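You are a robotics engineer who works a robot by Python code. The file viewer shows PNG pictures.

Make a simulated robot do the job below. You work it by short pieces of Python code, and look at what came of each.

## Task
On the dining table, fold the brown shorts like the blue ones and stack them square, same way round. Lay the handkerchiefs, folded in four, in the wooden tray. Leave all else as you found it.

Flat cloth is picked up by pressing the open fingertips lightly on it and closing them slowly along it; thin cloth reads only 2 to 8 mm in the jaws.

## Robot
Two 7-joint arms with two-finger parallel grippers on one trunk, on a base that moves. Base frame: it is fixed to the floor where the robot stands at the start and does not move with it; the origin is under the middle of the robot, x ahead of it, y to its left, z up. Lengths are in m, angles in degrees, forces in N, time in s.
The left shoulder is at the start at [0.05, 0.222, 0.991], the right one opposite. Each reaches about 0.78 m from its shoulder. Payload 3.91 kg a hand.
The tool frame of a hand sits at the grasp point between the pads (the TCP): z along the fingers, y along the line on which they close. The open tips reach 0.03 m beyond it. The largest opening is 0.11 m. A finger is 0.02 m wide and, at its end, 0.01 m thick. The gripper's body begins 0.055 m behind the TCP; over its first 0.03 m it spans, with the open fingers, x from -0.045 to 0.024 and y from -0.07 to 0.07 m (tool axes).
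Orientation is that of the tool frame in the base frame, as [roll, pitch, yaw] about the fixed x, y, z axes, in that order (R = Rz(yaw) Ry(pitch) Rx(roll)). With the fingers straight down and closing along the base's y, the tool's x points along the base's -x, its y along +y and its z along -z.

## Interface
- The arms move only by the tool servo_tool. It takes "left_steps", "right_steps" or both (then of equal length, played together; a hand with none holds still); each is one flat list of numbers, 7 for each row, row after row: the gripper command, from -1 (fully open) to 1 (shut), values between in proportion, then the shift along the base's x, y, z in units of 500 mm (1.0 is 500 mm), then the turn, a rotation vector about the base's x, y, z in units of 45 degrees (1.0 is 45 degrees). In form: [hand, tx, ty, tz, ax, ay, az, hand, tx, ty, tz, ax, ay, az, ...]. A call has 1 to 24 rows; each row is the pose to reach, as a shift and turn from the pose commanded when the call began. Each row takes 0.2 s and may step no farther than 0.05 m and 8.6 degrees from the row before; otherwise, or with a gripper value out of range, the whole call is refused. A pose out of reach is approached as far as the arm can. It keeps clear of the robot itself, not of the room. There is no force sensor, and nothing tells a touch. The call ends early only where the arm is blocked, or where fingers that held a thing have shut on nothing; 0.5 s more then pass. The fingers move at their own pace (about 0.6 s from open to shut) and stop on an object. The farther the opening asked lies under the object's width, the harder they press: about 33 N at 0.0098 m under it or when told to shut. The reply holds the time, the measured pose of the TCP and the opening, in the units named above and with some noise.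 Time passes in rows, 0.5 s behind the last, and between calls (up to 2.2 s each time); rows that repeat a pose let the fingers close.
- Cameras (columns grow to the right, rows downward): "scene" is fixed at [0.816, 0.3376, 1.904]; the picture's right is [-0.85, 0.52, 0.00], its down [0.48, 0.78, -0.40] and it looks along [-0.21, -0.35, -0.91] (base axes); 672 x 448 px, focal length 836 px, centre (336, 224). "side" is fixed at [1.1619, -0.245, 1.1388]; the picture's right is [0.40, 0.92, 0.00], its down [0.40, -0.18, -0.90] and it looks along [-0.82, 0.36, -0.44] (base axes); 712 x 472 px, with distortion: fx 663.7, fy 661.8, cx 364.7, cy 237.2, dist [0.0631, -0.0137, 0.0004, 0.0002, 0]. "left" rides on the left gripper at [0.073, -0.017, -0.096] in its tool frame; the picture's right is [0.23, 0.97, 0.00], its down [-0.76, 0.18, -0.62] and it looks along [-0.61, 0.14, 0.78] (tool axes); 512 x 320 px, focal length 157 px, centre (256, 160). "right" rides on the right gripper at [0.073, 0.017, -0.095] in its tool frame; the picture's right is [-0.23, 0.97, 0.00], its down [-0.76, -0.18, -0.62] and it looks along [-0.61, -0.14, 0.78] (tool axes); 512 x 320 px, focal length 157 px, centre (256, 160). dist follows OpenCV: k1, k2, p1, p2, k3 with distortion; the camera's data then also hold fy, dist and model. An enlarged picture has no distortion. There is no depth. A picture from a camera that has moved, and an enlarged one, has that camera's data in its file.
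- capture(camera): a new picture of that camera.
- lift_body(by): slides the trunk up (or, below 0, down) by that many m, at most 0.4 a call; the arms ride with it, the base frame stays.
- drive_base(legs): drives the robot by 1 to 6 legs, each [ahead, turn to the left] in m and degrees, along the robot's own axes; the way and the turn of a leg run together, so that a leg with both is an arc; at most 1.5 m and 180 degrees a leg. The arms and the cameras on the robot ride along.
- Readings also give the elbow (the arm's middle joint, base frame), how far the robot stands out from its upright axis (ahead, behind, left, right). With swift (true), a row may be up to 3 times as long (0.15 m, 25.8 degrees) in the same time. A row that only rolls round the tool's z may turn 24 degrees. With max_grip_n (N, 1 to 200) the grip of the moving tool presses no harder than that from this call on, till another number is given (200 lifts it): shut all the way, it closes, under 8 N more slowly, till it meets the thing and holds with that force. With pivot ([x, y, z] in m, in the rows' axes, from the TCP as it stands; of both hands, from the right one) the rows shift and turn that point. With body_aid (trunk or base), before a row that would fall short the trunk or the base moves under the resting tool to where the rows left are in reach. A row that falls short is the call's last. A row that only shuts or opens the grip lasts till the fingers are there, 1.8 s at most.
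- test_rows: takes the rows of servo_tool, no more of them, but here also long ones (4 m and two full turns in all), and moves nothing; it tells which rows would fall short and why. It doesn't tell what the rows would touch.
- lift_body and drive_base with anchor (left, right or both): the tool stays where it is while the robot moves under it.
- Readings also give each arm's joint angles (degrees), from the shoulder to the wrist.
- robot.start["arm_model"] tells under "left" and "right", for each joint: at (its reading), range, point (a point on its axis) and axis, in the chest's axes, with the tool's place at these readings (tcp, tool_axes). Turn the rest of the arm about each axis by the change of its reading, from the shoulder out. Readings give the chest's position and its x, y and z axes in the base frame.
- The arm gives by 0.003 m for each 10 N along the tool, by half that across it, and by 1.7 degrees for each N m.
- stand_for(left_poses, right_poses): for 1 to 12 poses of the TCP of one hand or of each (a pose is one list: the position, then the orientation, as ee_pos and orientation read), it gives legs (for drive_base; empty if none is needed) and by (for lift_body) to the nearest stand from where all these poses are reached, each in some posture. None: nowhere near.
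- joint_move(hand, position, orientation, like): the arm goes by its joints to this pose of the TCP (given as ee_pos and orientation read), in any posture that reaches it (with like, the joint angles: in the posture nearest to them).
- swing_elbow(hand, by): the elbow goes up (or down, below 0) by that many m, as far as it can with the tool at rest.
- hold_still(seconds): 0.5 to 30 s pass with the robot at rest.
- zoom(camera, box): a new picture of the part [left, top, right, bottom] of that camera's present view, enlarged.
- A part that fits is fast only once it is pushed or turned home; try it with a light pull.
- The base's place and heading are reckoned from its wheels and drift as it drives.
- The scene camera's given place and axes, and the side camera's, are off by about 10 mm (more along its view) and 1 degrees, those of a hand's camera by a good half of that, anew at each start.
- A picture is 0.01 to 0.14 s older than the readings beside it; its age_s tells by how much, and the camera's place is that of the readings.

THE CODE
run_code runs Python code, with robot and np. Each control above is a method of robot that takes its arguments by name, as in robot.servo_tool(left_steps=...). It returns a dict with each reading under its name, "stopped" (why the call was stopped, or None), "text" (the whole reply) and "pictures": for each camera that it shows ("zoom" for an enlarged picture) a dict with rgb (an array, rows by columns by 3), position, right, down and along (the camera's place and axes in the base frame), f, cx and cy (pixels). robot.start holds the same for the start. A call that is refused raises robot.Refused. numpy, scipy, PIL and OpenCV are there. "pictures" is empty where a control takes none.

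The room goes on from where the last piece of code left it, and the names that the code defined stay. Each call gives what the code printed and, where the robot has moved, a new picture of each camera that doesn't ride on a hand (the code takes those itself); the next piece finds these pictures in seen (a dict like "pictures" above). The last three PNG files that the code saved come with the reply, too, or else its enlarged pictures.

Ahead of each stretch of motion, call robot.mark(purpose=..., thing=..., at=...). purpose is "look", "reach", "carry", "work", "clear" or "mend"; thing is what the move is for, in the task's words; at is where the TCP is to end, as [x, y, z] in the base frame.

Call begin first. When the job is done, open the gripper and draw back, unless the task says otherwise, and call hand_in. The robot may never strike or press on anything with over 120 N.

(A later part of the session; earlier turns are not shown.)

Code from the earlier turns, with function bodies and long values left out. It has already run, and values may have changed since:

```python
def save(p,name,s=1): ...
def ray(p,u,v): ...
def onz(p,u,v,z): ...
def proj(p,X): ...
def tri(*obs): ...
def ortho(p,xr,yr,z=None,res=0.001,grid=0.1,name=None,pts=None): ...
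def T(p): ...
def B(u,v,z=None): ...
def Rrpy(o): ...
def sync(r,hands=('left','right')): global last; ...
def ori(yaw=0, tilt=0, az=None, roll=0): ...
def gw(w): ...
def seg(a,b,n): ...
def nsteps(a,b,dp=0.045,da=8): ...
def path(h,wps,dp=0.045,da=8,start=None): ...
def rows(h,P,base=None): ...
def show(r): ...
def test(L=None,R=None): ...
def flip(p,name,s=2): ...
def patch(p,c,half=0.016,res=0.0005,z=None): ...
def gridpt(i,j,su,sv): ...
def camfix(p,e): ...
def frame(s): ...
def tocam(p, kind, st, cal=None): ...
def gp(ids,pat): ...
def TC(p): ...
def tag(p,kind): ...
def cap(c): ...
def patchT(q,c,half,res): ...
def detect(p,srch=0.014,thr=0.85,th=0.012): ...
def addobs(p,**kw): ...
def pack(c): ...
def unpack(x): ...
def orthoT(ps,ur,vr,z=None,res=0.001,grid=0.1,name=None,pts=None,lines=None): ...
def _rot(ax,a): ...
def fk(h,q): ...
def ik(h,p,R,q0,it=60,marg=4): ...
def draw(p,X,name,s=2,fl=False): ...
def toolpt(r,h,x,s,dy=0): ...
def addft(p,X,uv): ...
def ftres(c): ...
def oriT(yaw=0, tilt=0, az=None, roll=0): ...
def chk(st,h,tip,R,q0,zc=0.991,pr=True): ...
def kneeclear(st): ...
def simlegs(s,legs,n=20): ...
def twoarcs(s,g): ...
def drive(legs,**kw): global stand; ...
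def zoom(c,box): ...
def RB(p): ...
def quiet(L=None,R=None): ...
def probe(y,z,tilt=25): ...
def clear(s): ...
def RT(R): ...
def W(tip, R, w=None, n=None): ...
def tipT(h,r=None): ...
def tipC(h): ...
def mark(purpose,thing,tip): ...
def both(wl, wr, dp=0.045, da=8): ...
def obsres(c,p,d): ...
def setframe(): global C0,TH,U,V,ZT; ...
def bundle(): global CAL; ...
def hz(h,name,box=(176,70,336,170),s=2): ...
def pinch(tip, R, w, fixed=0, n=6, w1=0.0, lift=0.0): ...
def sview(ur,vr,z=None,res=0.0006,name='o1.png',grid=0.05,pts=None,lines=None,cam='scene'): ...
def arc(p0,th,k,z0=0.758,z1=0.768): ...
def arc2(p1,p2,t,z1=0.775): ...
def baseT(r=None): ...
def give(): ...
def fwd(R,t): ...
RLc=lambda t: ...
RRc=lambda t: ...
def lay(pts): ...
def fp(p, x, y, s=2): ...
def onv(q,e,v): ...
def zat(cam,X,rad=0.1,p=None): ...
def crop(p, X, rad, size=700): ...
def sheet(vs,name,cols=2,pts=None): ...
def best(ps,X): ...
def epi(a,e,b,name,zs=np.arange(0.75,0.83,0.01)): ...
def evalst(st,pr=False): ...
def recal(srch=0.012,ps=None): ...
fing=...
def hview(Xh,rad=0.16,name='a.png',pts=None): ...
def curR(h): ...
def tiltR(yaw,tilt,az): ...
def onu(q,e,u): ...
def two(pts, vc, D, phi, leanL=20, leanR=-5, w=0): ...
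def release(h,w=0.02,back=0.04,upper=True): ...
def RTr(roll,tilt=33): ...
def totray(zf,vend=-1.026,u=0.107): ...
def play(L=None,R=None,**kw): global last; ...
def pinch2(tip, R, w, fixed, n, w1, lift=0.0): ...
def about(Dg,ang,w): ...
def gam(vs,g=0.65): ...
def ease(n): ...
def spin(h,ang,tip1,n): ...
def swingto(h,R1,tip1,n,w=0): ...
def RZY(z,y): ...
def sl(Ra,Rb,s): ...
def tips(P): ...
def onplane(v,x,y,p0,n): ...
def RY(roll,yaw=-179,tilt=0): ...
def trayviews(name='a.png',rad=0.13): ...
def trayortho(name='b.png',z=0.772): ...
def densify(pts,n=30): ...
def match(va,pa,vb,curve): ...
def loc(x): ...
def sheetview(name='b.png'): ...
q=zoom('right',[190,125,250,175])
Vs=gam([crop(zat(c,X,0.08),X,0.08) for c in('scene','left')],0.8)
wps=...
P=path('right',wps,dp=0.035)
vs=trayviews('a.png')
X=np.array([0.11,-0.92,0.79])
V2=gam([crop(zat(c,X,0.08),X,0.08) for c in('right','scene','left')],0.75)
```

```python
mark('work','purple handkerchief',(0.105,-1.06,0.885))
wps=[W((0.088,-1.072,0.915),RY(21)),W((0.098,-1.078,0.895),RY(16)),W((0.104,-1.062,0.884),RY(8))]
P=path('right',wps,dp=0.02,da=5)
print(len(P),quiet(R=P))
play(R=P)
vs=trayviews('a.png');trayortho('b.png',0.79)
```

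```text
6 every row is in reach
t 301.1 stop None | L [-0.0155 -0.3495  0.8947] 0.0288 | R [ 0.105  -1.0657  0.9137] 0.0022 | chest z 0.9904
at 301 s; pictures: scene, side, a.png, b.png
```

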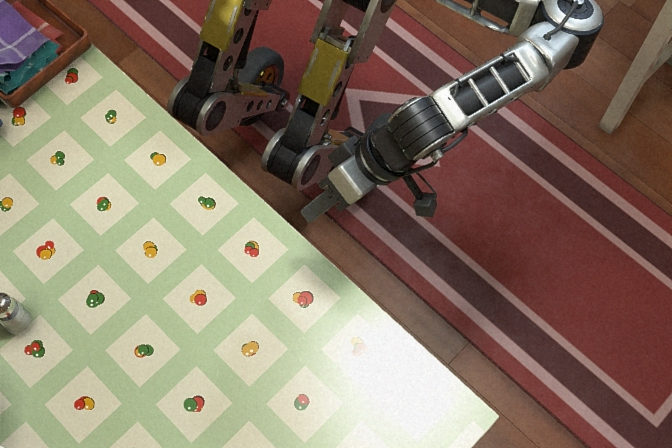

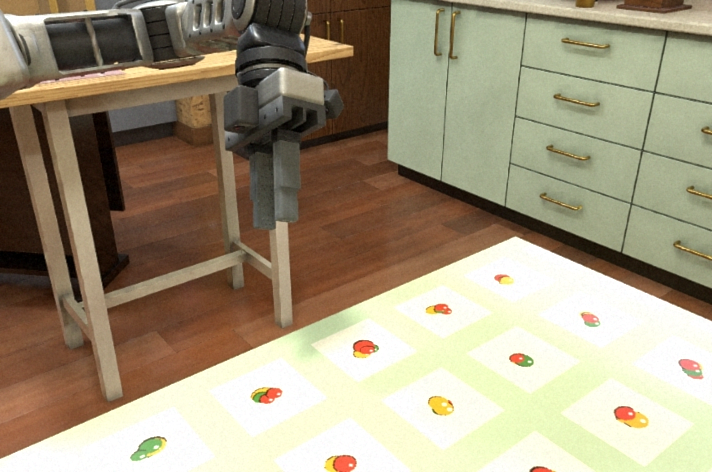

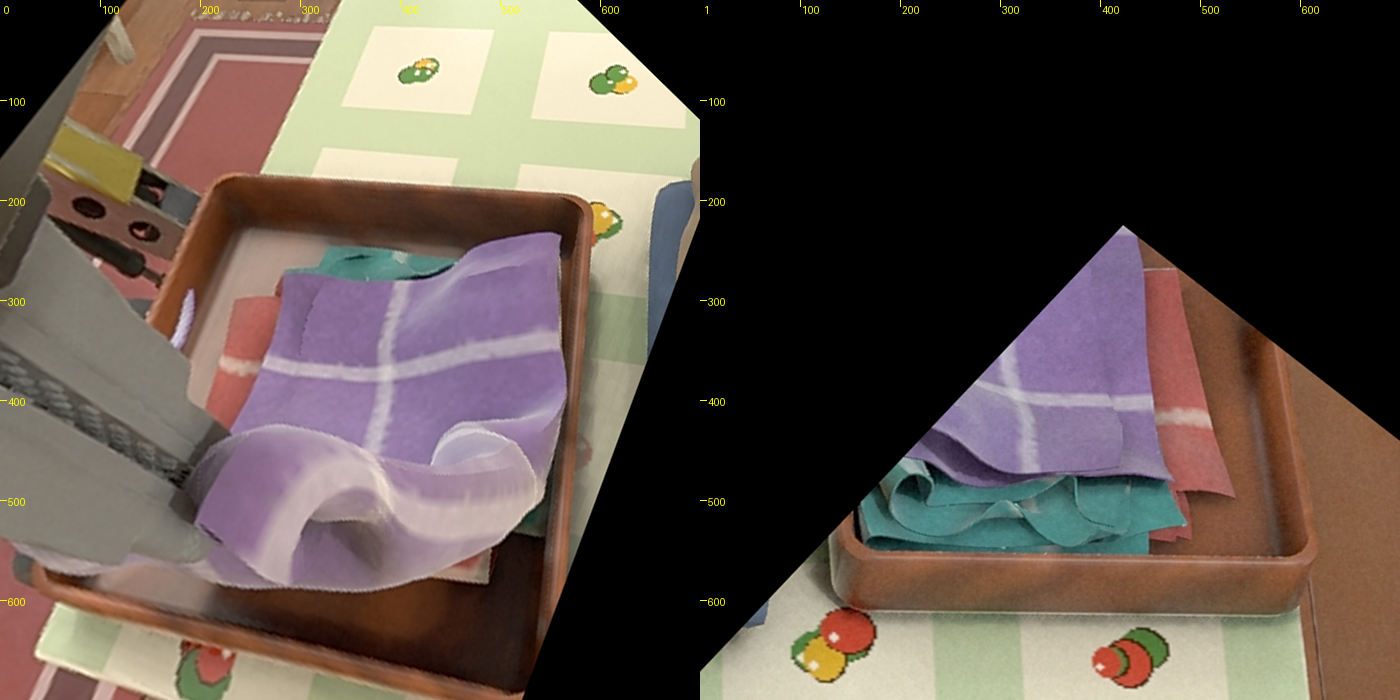

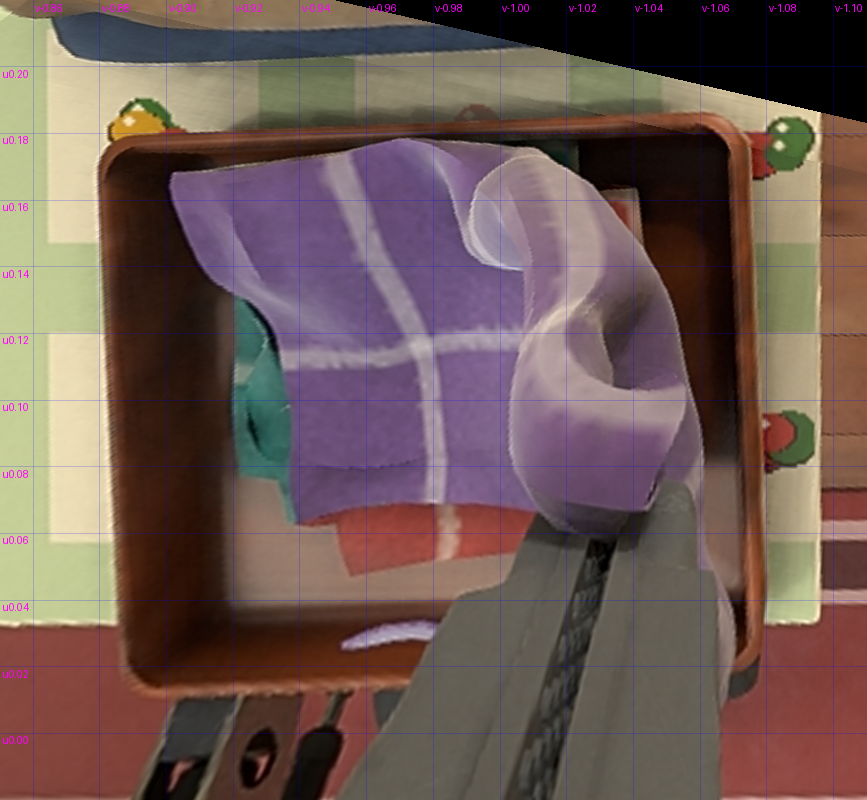

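```python
print('near corner',tri((vs[0],283,275),(vs[1],472,480)))
print('top near corner',tri((vs[0],318,288),(vs[1],420,467)))
print('stripe end',tri((vs[0],402,281),(vs[1],333,473)))
print('cross',tri((vs[0],387,374),(vs[1],322,399)))
for z in (0.795,0.805,0.81): print(z,onz(vs[0],560,234,z),onz(vs[0],556,338,z),onz(vs[0],566,395,z))
print(tipT('right'))
```

```text
near corner (array([ 0.0537, -0.9265,  0.7708]), [0.00012271031337614846, 0.00012271031337617494])
top near corner (array([ 0.0724, -0.9312,  0.7713]), [0.0007253456688826508, 0.0007253456688826144])
stripe end (array([ 0.1069, -0.9236,  0.7742]), [0.00045020591994356324, 0.00045020591994360644])
cross (array([ 0.109 , -0.9646,  0.7669]), [0.0015249151354722738, 0.0015249151354722343])
0.795 [ 0.1675 -0.9069  0.795 ] [ 0.1718 -0.9546  0.795 ] [ 0.1777 -0.9765  0.795 ]
0.805 [ 0.1675 -0.9159  0.805 ] [ 0.1716 -0.9613  0.805 ] [ 0.1772 -0.9821  0.805 ]
0.81 [ 0.1675 -0.9204  0.81  ] [ 0.1715 -0.9647  0.81  ] [ 0.177  -0.9849  0.81  ]
[ 0.1049 -1.0616  0.884 ]
at 301 s; pictures: none, as the robot has not moved
```

```python
try:
    for xy in ((330,430),(325,460),(290,500)):
        X,e=tri((q,197,178),(Vs[0],)+xy);print(X,e, RY(17,-178).inv().apply(X-np.array([0.09,-0.70,0.86])))
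except Exception as ex: print(ex)
print(RY(0).as_matrix())
X=np.array([0.07,-1.03,0.87])
V2=gam([crop(zat(c,X,0.08),X,0.08) for c in('right','left')],0.75);sheet(V2,'a.png',2)
```

```text
[ 0.3609 -0.3983  0.8649] [0.3368535988347826, 0.3368535988347827] [ 0.2808 -0.2803  0.0835]
[ 0.3592 -0.3961  0.8594] [0.3346167183937507, 0.33461671839375057] [ 0.2792 -0.2808  0.0894]
[ 0.3604 -0.3945  0.852 ] [0.3296076250343573, 0.3296076250343573] [ 0.2804 -0.2802  0.097 ]
[[ 0.9998  0.0175  0.    ]
 [ 0.0175 -0.9998 -0.    ]
 [ 0.      0.     -1.    ]]
at 301 s; pictures: a.png
```

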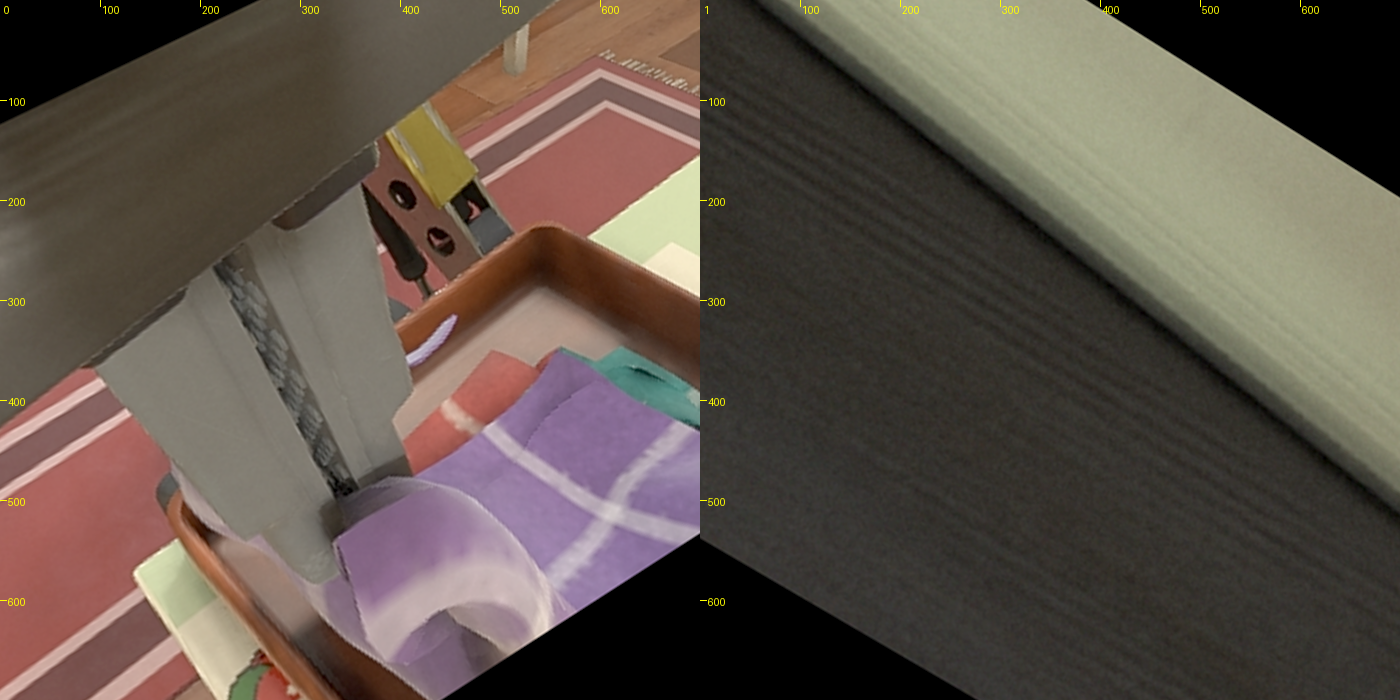

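```python
def rayT(v,x,y):
    a=onz(v,x,y,0.8);b=onz(v,x,y,0.9);d=(a-b);return b,d/np.linalg.norm(d)
R0=RY(17,-178);t0=np.array([0.09,-0.70,0.86]);R1=RY(8);t1=tipT('right')
o1,d1=rayT(V2[0],457,315);o1=R1.inv().apply(o1-t1);d1=R1.inv().apply(d1)
for xy in ((330,430),(325,460),(290,500),(280,350)):
    o0,d0=rayT(Vs[0],*xy);o0=R0.inv().apply(o0-t0);d0=R0.inv().apply(d0)
    s=np.linalg.lstsq(np.c_[d0,-d1],o1-o0,rcond=None)[0]
    print(xy,o0+s[0]*d0,o1+s[1]*d1)
```

```text
(330, 430) [-0.0253 -0.0518  0.0158] [-0.0221 -0.0523  0.0174]
(325, 460) [-0.0241 -0.0545  0.0221] [-0.0247 -0.0544  0.0218]
(290, 500) [-0.0161 -0.0577  0.0303] [-0.0266 -0.056   0.0249]
(280, 350) [-0.0143 -0.0433 -0.0015] [-0.0116 -0.0437 -0.0001]
at 301 s; pictures: none, as the robot has not moved
```

```python
mark('work','purple handkerchief',(0.111,-0.947,0.80))
wps=[W((0.099,-1.031,0.877),RY(-12)),W((0.093,-0.992,0.852),RY(-28)),W((0.101,-0.963,0.822),RY(-39)),W((0.111,-0.947,0.801),RY(-43))]
P=path('right',wps,dp=0.02,da=6)
print(len(P),quiet(R=P))
play(R=P)
vs=trayviews('a.png');trayortho('b.png',0.785)
```

```text
12 every row is in reach
t 304.1 stop None | L [-0.0153 -0.3494  0.8944] 0.0288 | R [ 0.1116 -0.9267  0.8228] 0.0022 | chest z 0.9906
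at 304 s; pictures: scene, side, a.png, b.png
```

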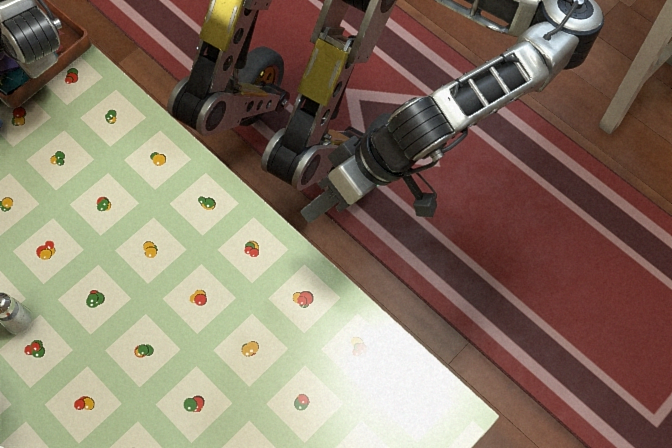

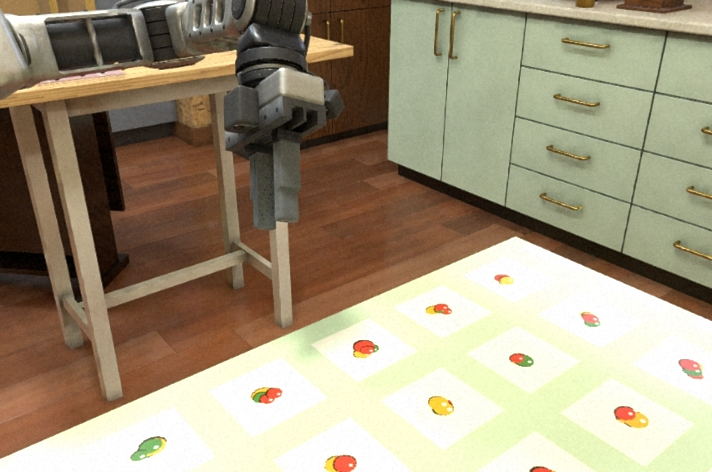

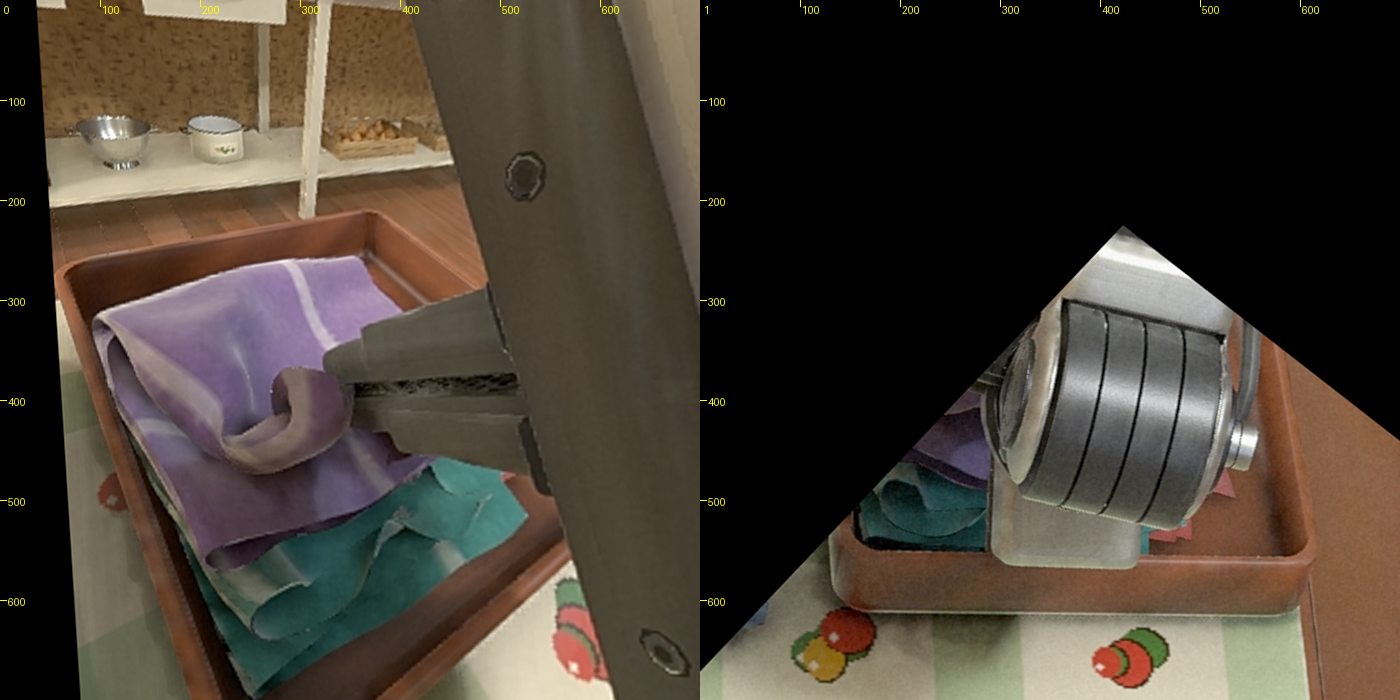

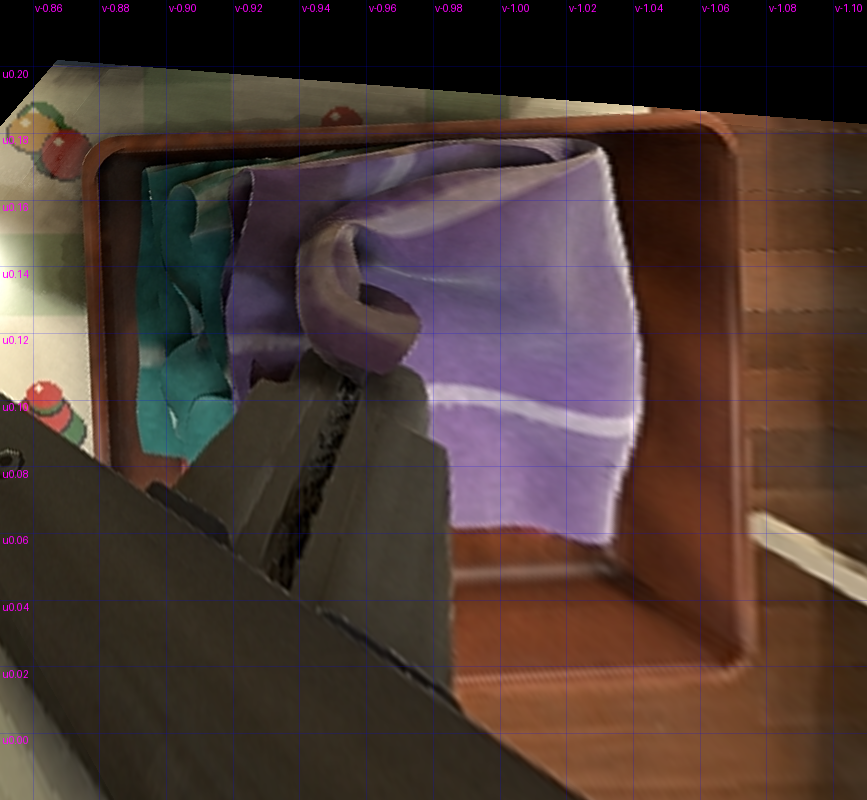

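```python
mark('clear','purple handkerchief',(0.115,-0.875,0.88))
wps=release('right',w=0.022,back=0.045)+[W((0.115,-0.875,0.88),RY(-22,-179,5),0.022)]
P=path('right',wps,dp=0.03,da=7)
print(len(P),quiet(R=P))
play(R=P)
vs=trayviews('a.png');trayortho('b.png',0.785)
```

```text
10 every row is in reach
t 306.6 stop None | L [-0.0153 -0.3497  0.8943] 0.0288 | R [ 0.113  -0.8635  0.908 ] 0.0222 | chest z 0.9897
at 307 s; pictures: scene, side, a.png, b.png
```

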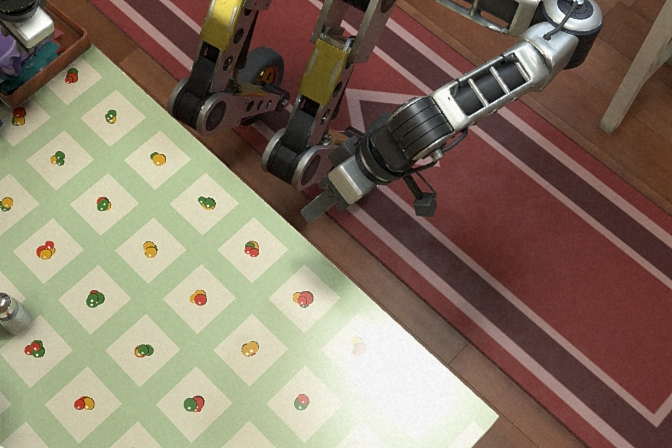

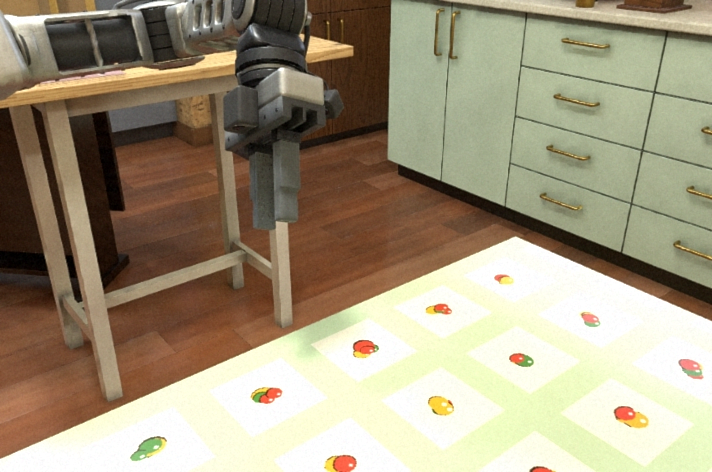

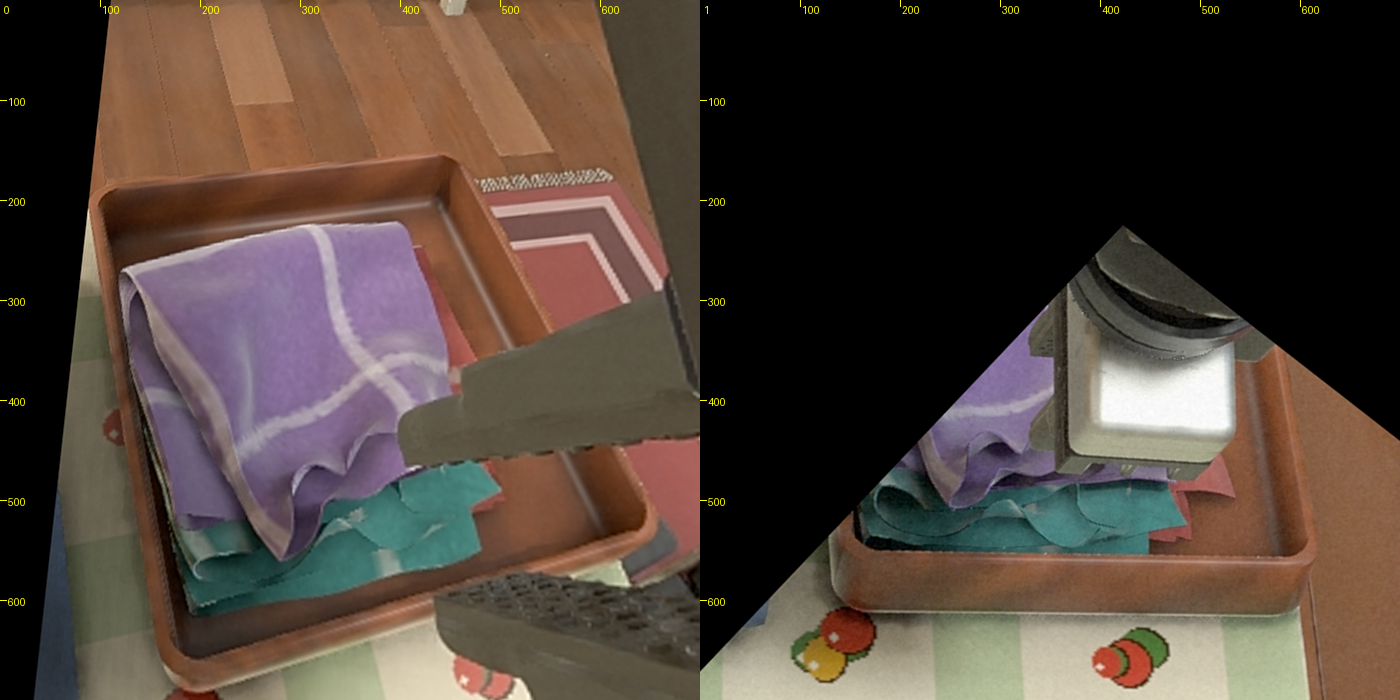

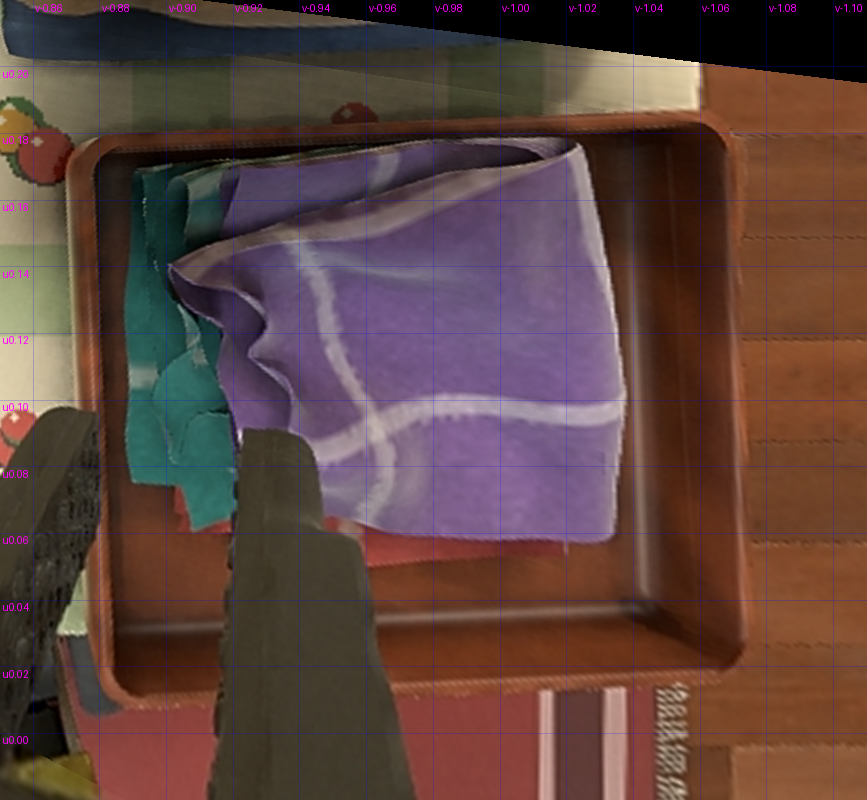

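```python
print('top tube corner',tri((vs[0],283,558),(vs[1],250,508)))
vs0=vs
mark('clear','purple handkerchief',(0.04,-0.85,0.93))
P=path('right',[W((0.04,-0.85,0.93),RY(-20,-179,0),0.03)],dp=0.04,da=7)
print(len(P),quiet(R=P))
play(R=P)
vs=trayviews('a.png',0.11);trayortho('b.png',0.785)
```

```text
top tube corner (array([ 0.1384, -0.9036,  0.7764]), [0.00018678832758967434, 0.00018678832758966383])
3 every row is in reach
t 307.7 stop None | L [-0.0153 -0.3497  0.8943] 0.0288 | R [ 0.0399 -0.8397  0.9584] 0.0302 | chest z 0.9896
at 308 s; pictures: scene, side, a.png, b.png
```

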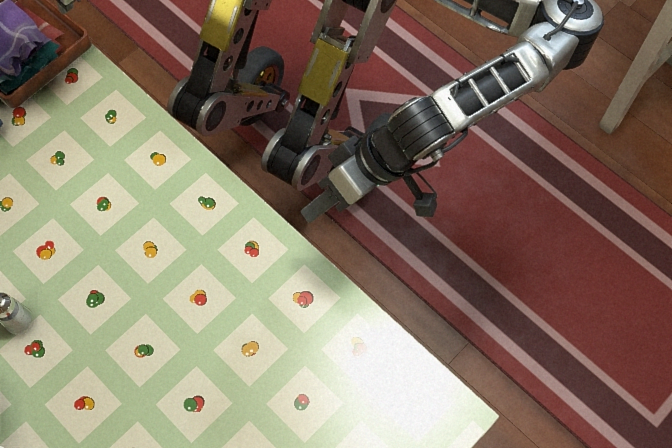

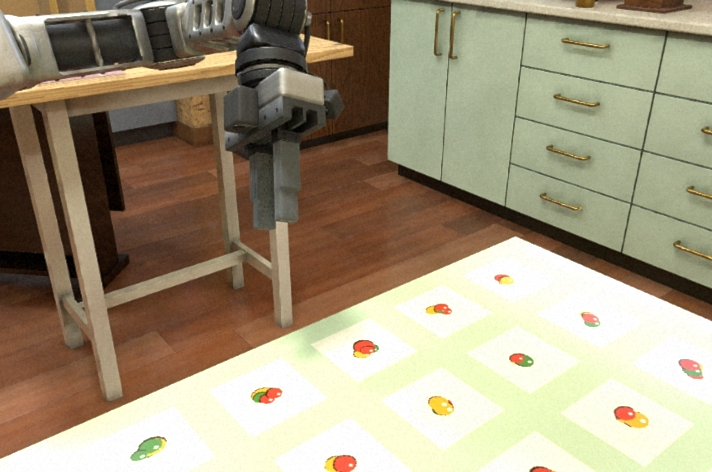

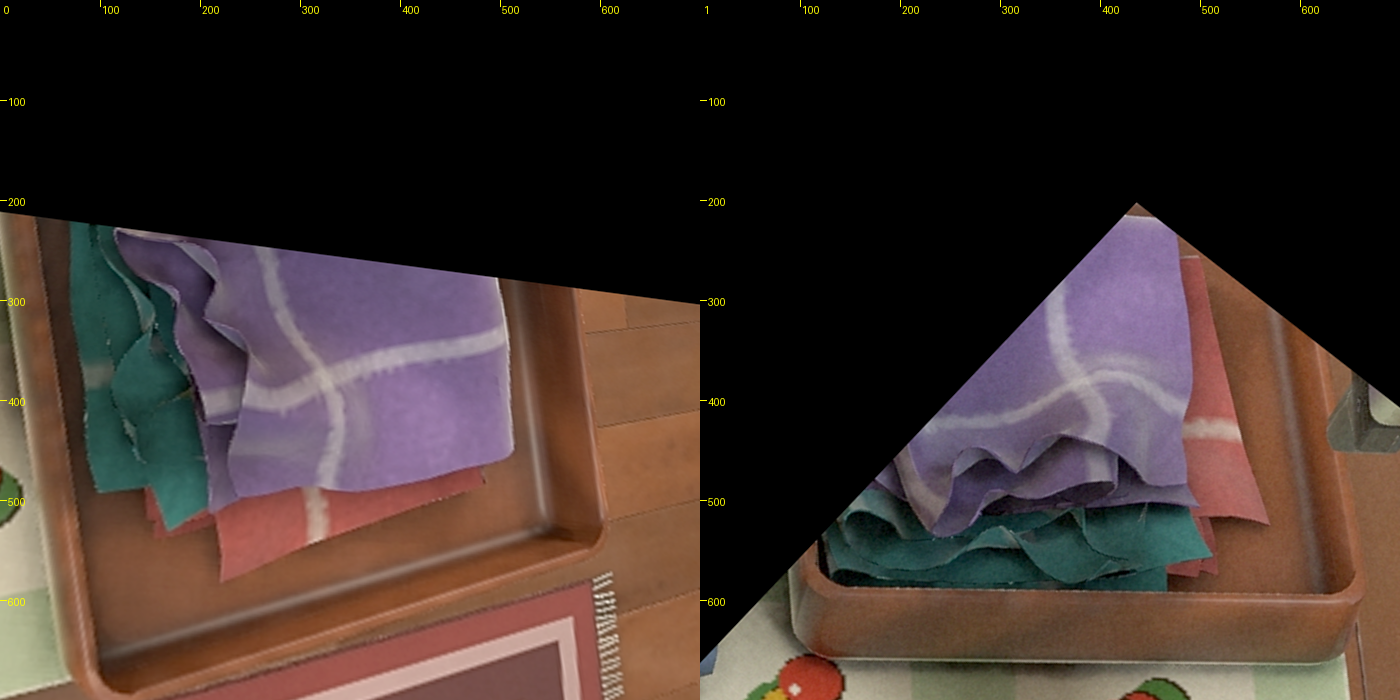

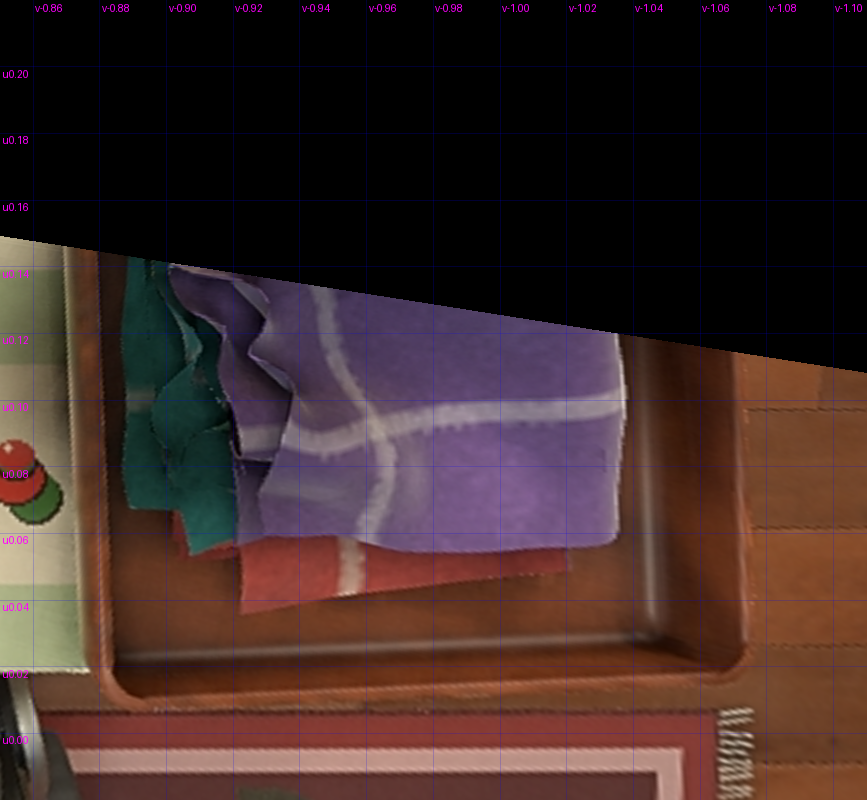

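```python
X=np.array([0.095,-0.935,0.78])
V2=gam([crop(zat(c,X,0.055),X,0.055) for c in('right','scene')],0.6);sheet(V2,'a.png',2)
X=np.array([0.1,-0.95,0.78])
V3=gam([crop(zat(c,X,0.12),X,0.12) for c in('left',)],0.7);sheet(V3,'b.png',1)
```

```text
at 308 s; pictures: a.png, b.png
```

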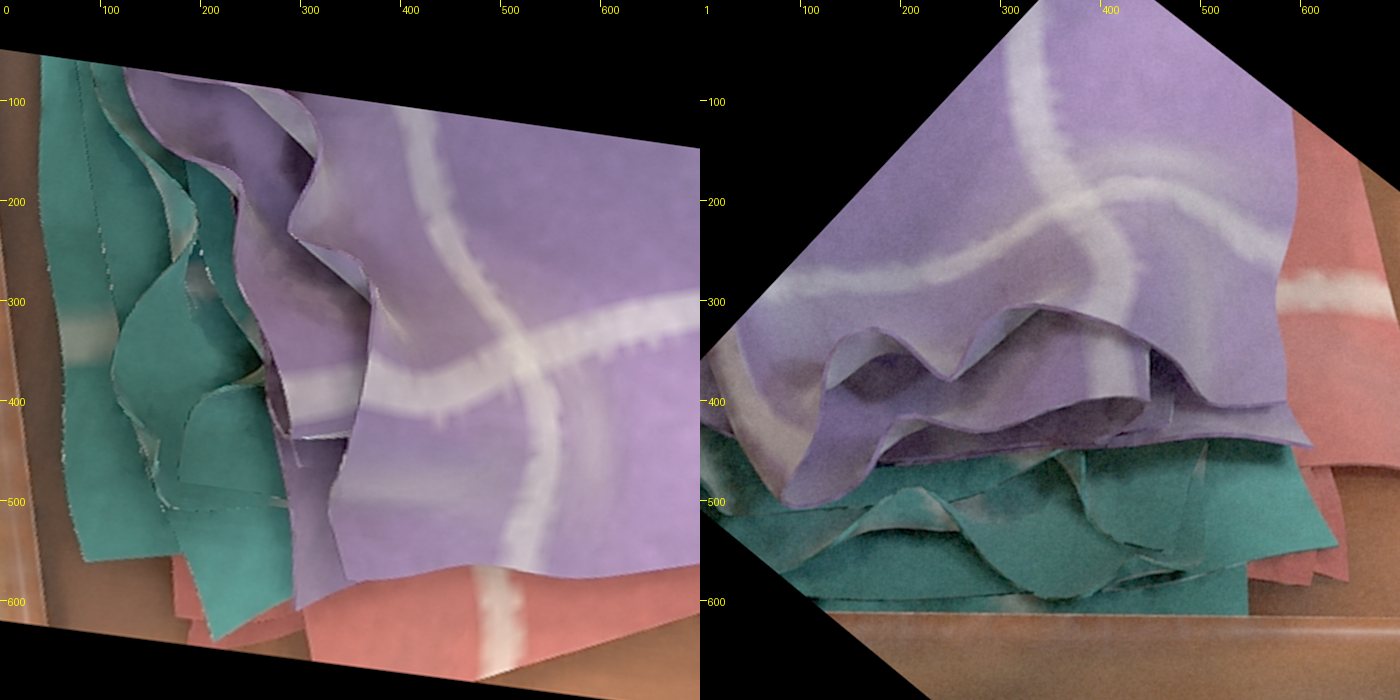

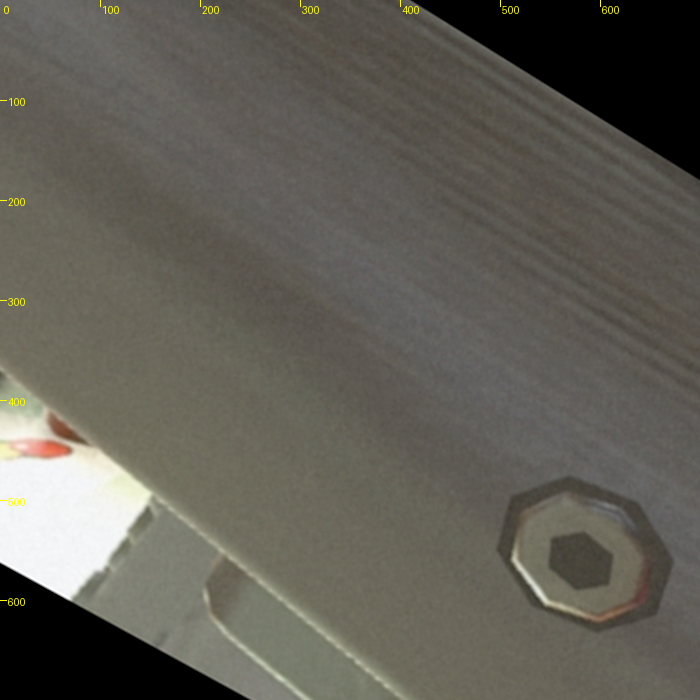

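```python
pts={'L4 corner':((352,580),(585,402)),'L4 valley':((290,232),(249,380)),'L4 peak1':((318,150),(175,328)),'L4 peak2':((376,295),(340,304)),'L4 low':((330,510),(520,405)),
'L3 stripe':((288,408),(412,397)),'L3 fold':((292,436),(446,402)),'L3 peak':((240,185),(215,418)),'L3 mid':((245,290),(300,430)),'L2 corner':((299,466),(470,425)),'L1 corner':((296,610),(612,446)),
'cross':((520,362),(378,203)),'hump':((560,440),(430,180)),'teal peak':((192,225),(222,490)),'teal corner':((214,640),(637,546)),'teal low':((114,375),(355,597))}
for k,(a,b) in pts.items():
    X,e=tri((V2[0],)+a,(V2[1],)+b);print(k,np.round(X,4),round(e[0],4))
X=np.array([0.1,-0.925,0.778])
V4=gam([crop(zat(c,X,0.03),X,0.03) for c in('right','scene')],0.45);sheet(V4,'a.png',2)
```

```text
L4 corner [ 0.056  -0.9375  0.767 ] 0.0009
L4 valley [ 0.1131 -0.9239  0.7855] 0.0008
L4 peak1 [ 0.1252 -0.9266  0.7937] 0.0002
L4 peak2 [ 0.1013 -0.9316  0.7969] 0.0022
L4 low [ 0.0681 -0.9324  0.772 ] 0.0014
L3 stripe [ 0.087  -0.9218  0.7853] 0.0002
L3 fold [ 0.082  -0.9224  0.784 ] 0.0008
L3 peak [ 0.1198 -0.9155  0.7868] 0.0016
L3 mid [ 0.1049 -0.9174  0.7817] 0.0008
L2 corner [ 0.0761 -0.9276  0.7722] 0.001
L1 corner [ 0.053  -0.9262  0.7701] 0.0009
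cross [ 0.0902 -0.9619  0.7849] 0.0007
hump [ 0.078  -0.9739  0.776 ] 0.0012
teal peak [ 0.1158 -0.9132  0.7711] 0.0007
teal corner [ 0.0478 -0.916   0.7578] 0.001
teal low [ 0.0934 -0.9022  0.7592] 0.0004
at 308 s; pictures: a.png
```

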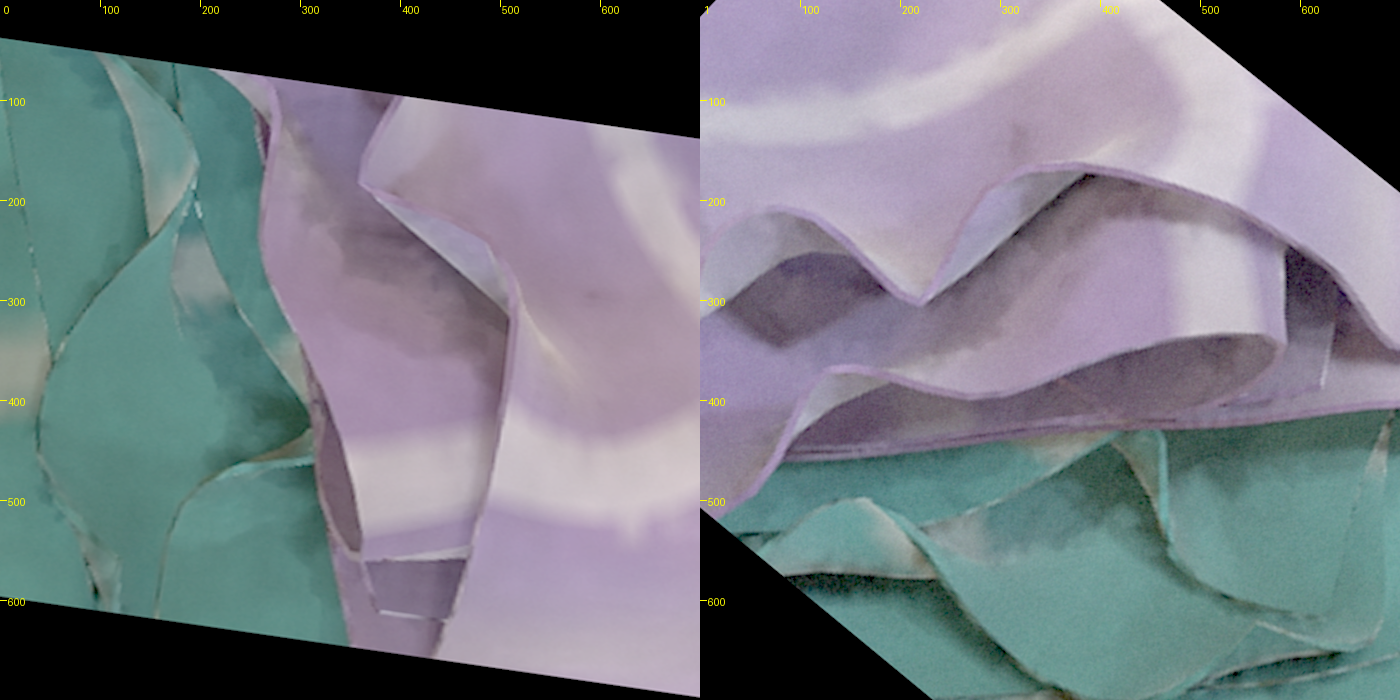

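```python
RM=RY(-42,-179)
yup=RM.apply([0,1,0]);yup=yup*np.sign(yup[2]);print(yup,RM.apply([0,0,1]))
def ctr(low,w): return np.array(low,float)+yup*w/2
wps=[W(ctr((0.113,-0.888,0.825),0.03),RM,0.03),W(ctr((0.113,-0.906,0.793),0.03),RM,0.03)]
P=path('right',wps,dp=0.04,da=7)
print(len(P),quiet(R=P+path('right',[W(ctr((0.113,-0.921,0.778),0.03),RM,0.03),W((0.108,-0.94,0.835),RY(-30),0),W((0.134,-0.925,0.785),RM,0)],start=P[-1])))
mark('mend','purple handkerchief',ctr((0.113,-0.921,0.778),0.03))
play(R=P)
X=np.array([0.11,-0.92,0.785])
V5=gam([crop(zat(c,X,0.05),X,0.05) for c in('right','scene')],0.55);sheet(V5,'a.png',2,pts=fing('right'))
print(fing('right'))
```

```text
[ 0.0175 -0.743   0.669 ] [ 0.     -0.6691 -0.7431]
5 every row is in reach
t 309.1 stop None | L [-0.0154 -0.3494  0.8943] 0.0288 | R [ 0.1133 -0.8968  0.825 ] 0.0302 | chest z 0.9902
[[ 0.1029 -0.9057  0.7927]
 [ 0.1229 -0.9055  0.7925]
 [ 0.1034 -0.9282  0.8129]
 [ 0.1234 -0.928   0.8126]]
at 309 s; pictures: scene, side, a.png
```

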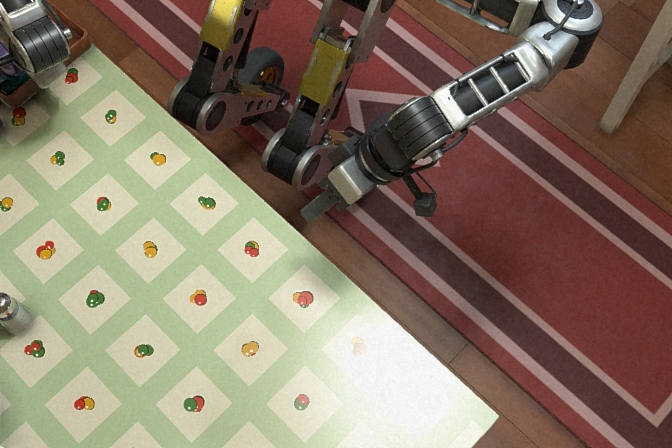

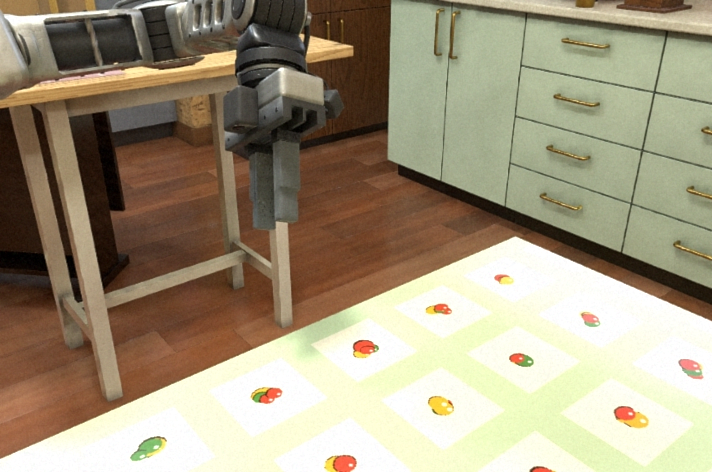

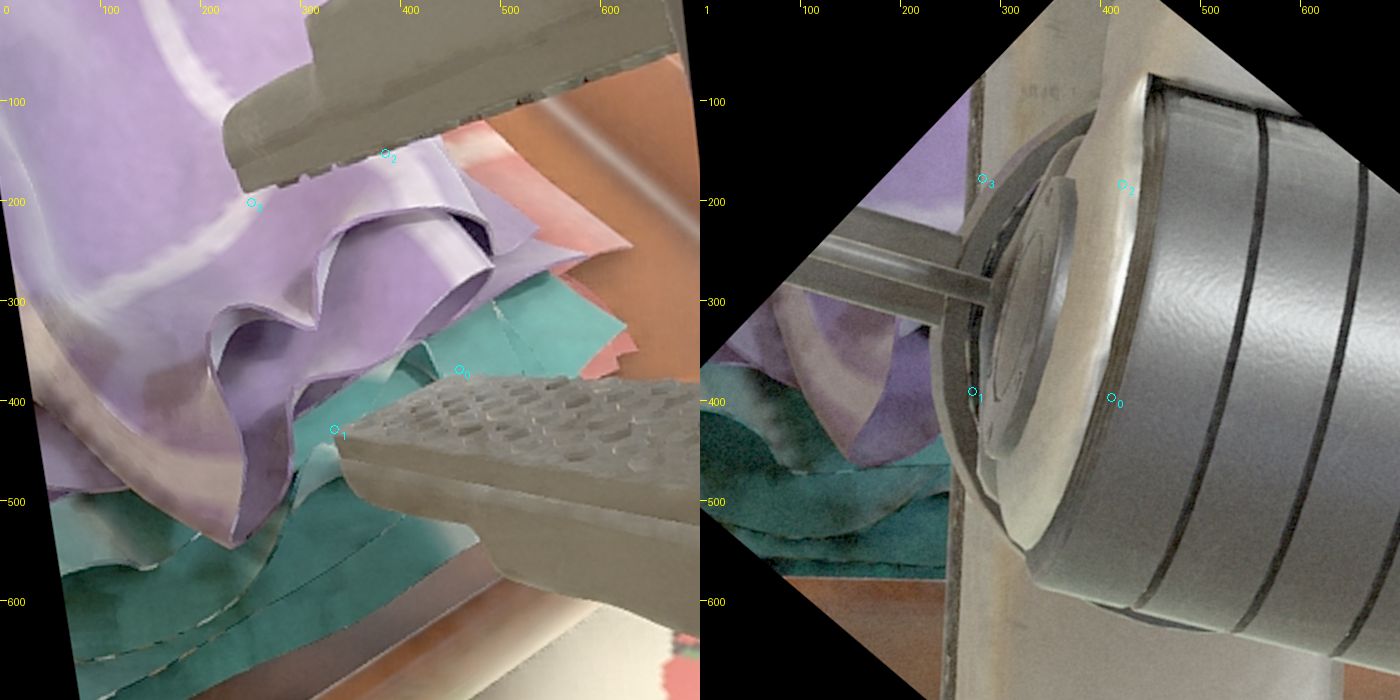

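```python
for k,obs in {'L3 fold':((V5[0],493,268),(V4[0],360,558),(V4[1],584,345)),'L3 stripe':((V5[0],474,275),(V4[0],357,490),(V4[1],520,336)),
 'L4 valley':((V5[0],316,328),(V4[0],360,182),(V4[1],220,303)),'L3 peak':((V5[0],297,385),(V4[0],272,125),(V4[1],140,368)),
 'L1 corner':((V5[0],587,256),(V2[0],296,610),(V2[1],612,446)),'tube':((V5[0],232,547),(vs0[0],283,558),(V2[1],85,502)),'teal pk':((V5[0],425,342),(V4[1],455,432)),'teal pk2':((V5[0],335,445),(V4[1],165,498),(V4[0],195,160))}.items():
    X,e=tri(*obs);print(k,np.round(X,4),np.round(e,4))
# curves: epipolar match between V5[0] and V4[1]
def match(va,ca,vb,cb):
    cb=np.array(cb,float);t=np.linspace(0,len(cb)-1,300);cbi=np.c_[np.interp(t,range(len(cb)),cb[:,0]),np.interp(t,range(len(cb)),cb[:,1])]
    for a in ca:
        r=[tri((va,)+tuple(a),(vb,)+tuple(b)) for b in cbi];i=int(np.argmin([x[1][0] for x in r]));print('  ',a,cbi[i].round(),r[i][0].round(4),round(r[i][1][0],5))
L3s=[(60,475),(90,440),(110,395),(135,368),(190,372),(250,392),(300,395),(360,378),(420,357),(500,337),(580,340)]
L3r=[(225,70),(265,100),(275,130),(262,200),(262,260),(285,320),(310,370),(340,440),(360,550)]
print('L3 right-earlier vs scene');match(V4[0],L3r[1:],V4[1],L3s)
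print('L3 right-earlier vs now');match(V4[0],L3r[1:],V5[0],[(290,480),(288,430),(290,395),(310,378),(345,374),(380,358),(410,330),(440,297),(470,277),(493,268)])
print('L1 scene vs now');match(V4[1],[(90,460),(200,452),(300,442),(400,430),(500,424),(600,416)],V5[0],[(292,425),(330,403),(380,368),(430,340),(480,312),(520,285),(560,265),(587,256)])
```

```text
L3 fold [ 0.0819 -0.9218  0.7856] [0.001  0.0008 0.0012]
L3 stripe [ 0.0877 -0.9206  0.7882] [0.0008 0.0009 0.0012]
L4 valley [ 0.1133 -0.9236  0.7866] [0.0009 0.0007 0.0012]
L3 peak [ 0.1193 -0.9181  0.7833] [0.001  0.0006 0.0004]
L1 corner [ 0.0531 -0.9259  0.7712] [0.0007 0.0009 0.001 ]
tube [ 0.1385 -0.903   0.7791] [0.0004 0.0005 0.0003]
teal pk [ 0.0891 -0.9253  0.7681] [0.0006 0.0006]
teal pk2 [ 0.1162 -0.9129  0.7735] [0.0008 0.0012 0.0013]
L3 right-earlier vs scene
   (265, 100) [110. 395.] [ 0.1214 -0.9185  0.7785] 0.00032
   (275, 130) [145. 369.] [ 0.1188 -0.9179  0.7828] 2e-05
   (262, 200) [217. 381.] [ 0.1129 -0.9158  0.7843] 4e-05
   (262, 260) [271. 393.] [ 0.108  -0.9159  0.7828] 1e-05
   (285, 320) [325. 388.] [ 0.1029 -0.9182  0.781 ] 2e-05
   (310, 370) [375. 373.] [ 0.0986 -0.9201  0.7812] 2e-05
   (340, 440) [446. 350.] [ 0.0925 -0.9218  0.7825] 1e-05
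   (360, 550) [556. 339.] [ 0.0833 -0.9223  0.7842] 1e-05
L3 right-earlier vs now
   (265, 100) [289. 405.] [ 0.1214 -0.9174  0.7822] 1e-05
   (275, 130) [319. 377.] [ 0.1184 -0.9157  0.7888] 1e-05
   (262, 200) [363. 366.] [ 0.1127 -0.9137  0.7901] 1e-05
   (262, 260) [467. 279.] [ 0.1073 -0.9052  0.8133] 1e-05
   (285, 320) [472. 276.] [ 0.1028 -0.9085  0.8084] 0.0
   (310, 370) [467. 279.] [ 0.0988 -0.9126  0.8018] 0.0
   (340, 440) [467. 279.] [ 0.0929 -0.9175  0.7942] 1e-05
   (360, 550) [290. 478.] [ 0.0737 -0.9744  0.6454] 2e-05
L1 scene vs now
   (90, 460) [292. 425.] [ 0.121  -0.9171  0.7738] 0.00212
   (200, 452) [309. 415.] [ 0.1107 -0.9259  0.7619] 2e-05
   (300, 442) [353. 387.] [ 0.1021 -0.9264  0.7635] 4e-05
   (400, 430) [394. 360.] [ 0.0935 -0.9271  0.7647] 3e-05
   (500, 424) [437. 336.] [ 0.0851 -0.9269  0.7666] 0.0
   (600, 416) [480. 312.] [ 0.0767 -0.9264  0.769 ] 1e-05
at 309 s; pictures: none, as the robot has not moved
```

```python
w0=0.028
wps=[W(ctr((0.111,-0.912,0.7805),w0),RM,w0,1),W(ctr((0.110,-0.918,0.7768),w0),RM,w0,1),W(ctr((0.110,-0.923,0.777),w0),RM,w0,1)]
wps+=pinch2(ctr((0.110,-0.923,0.777),w0),RM,w0,-1,4,0.0,lift=0.001)
P=path('right',wps)
print(len(P),quiet(R=P))
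play(R=P)
X=np.array([0.11,-0.92,0.785])
V6=gam([crop(zat(c,X,r),X,r) for c,r in(('right',0.05),('right',0.1))],0.55);sheet(V6,'a.png',2,pts=fing('right'))
give()
```

```text
8 every row is in reach
t 311.3 stop None | L [-0.0154 -0.3496  0.8943] 0.0288 | R [ 0.1104 -0.9028  0.7999] 0.0021 | chest z 0.9901
left [-0.0004 -0.3599  0.8704] [-0.4369  0.1473  0.3888] [-0.07 -0.16  0.16]
right [ 0.1103 -0.9228  0.7776] [ 0.3268  0.212  -0.4277] [ 0.08  0.06 -0.14]
at 311 s; pictures: scene, side, a.png
```

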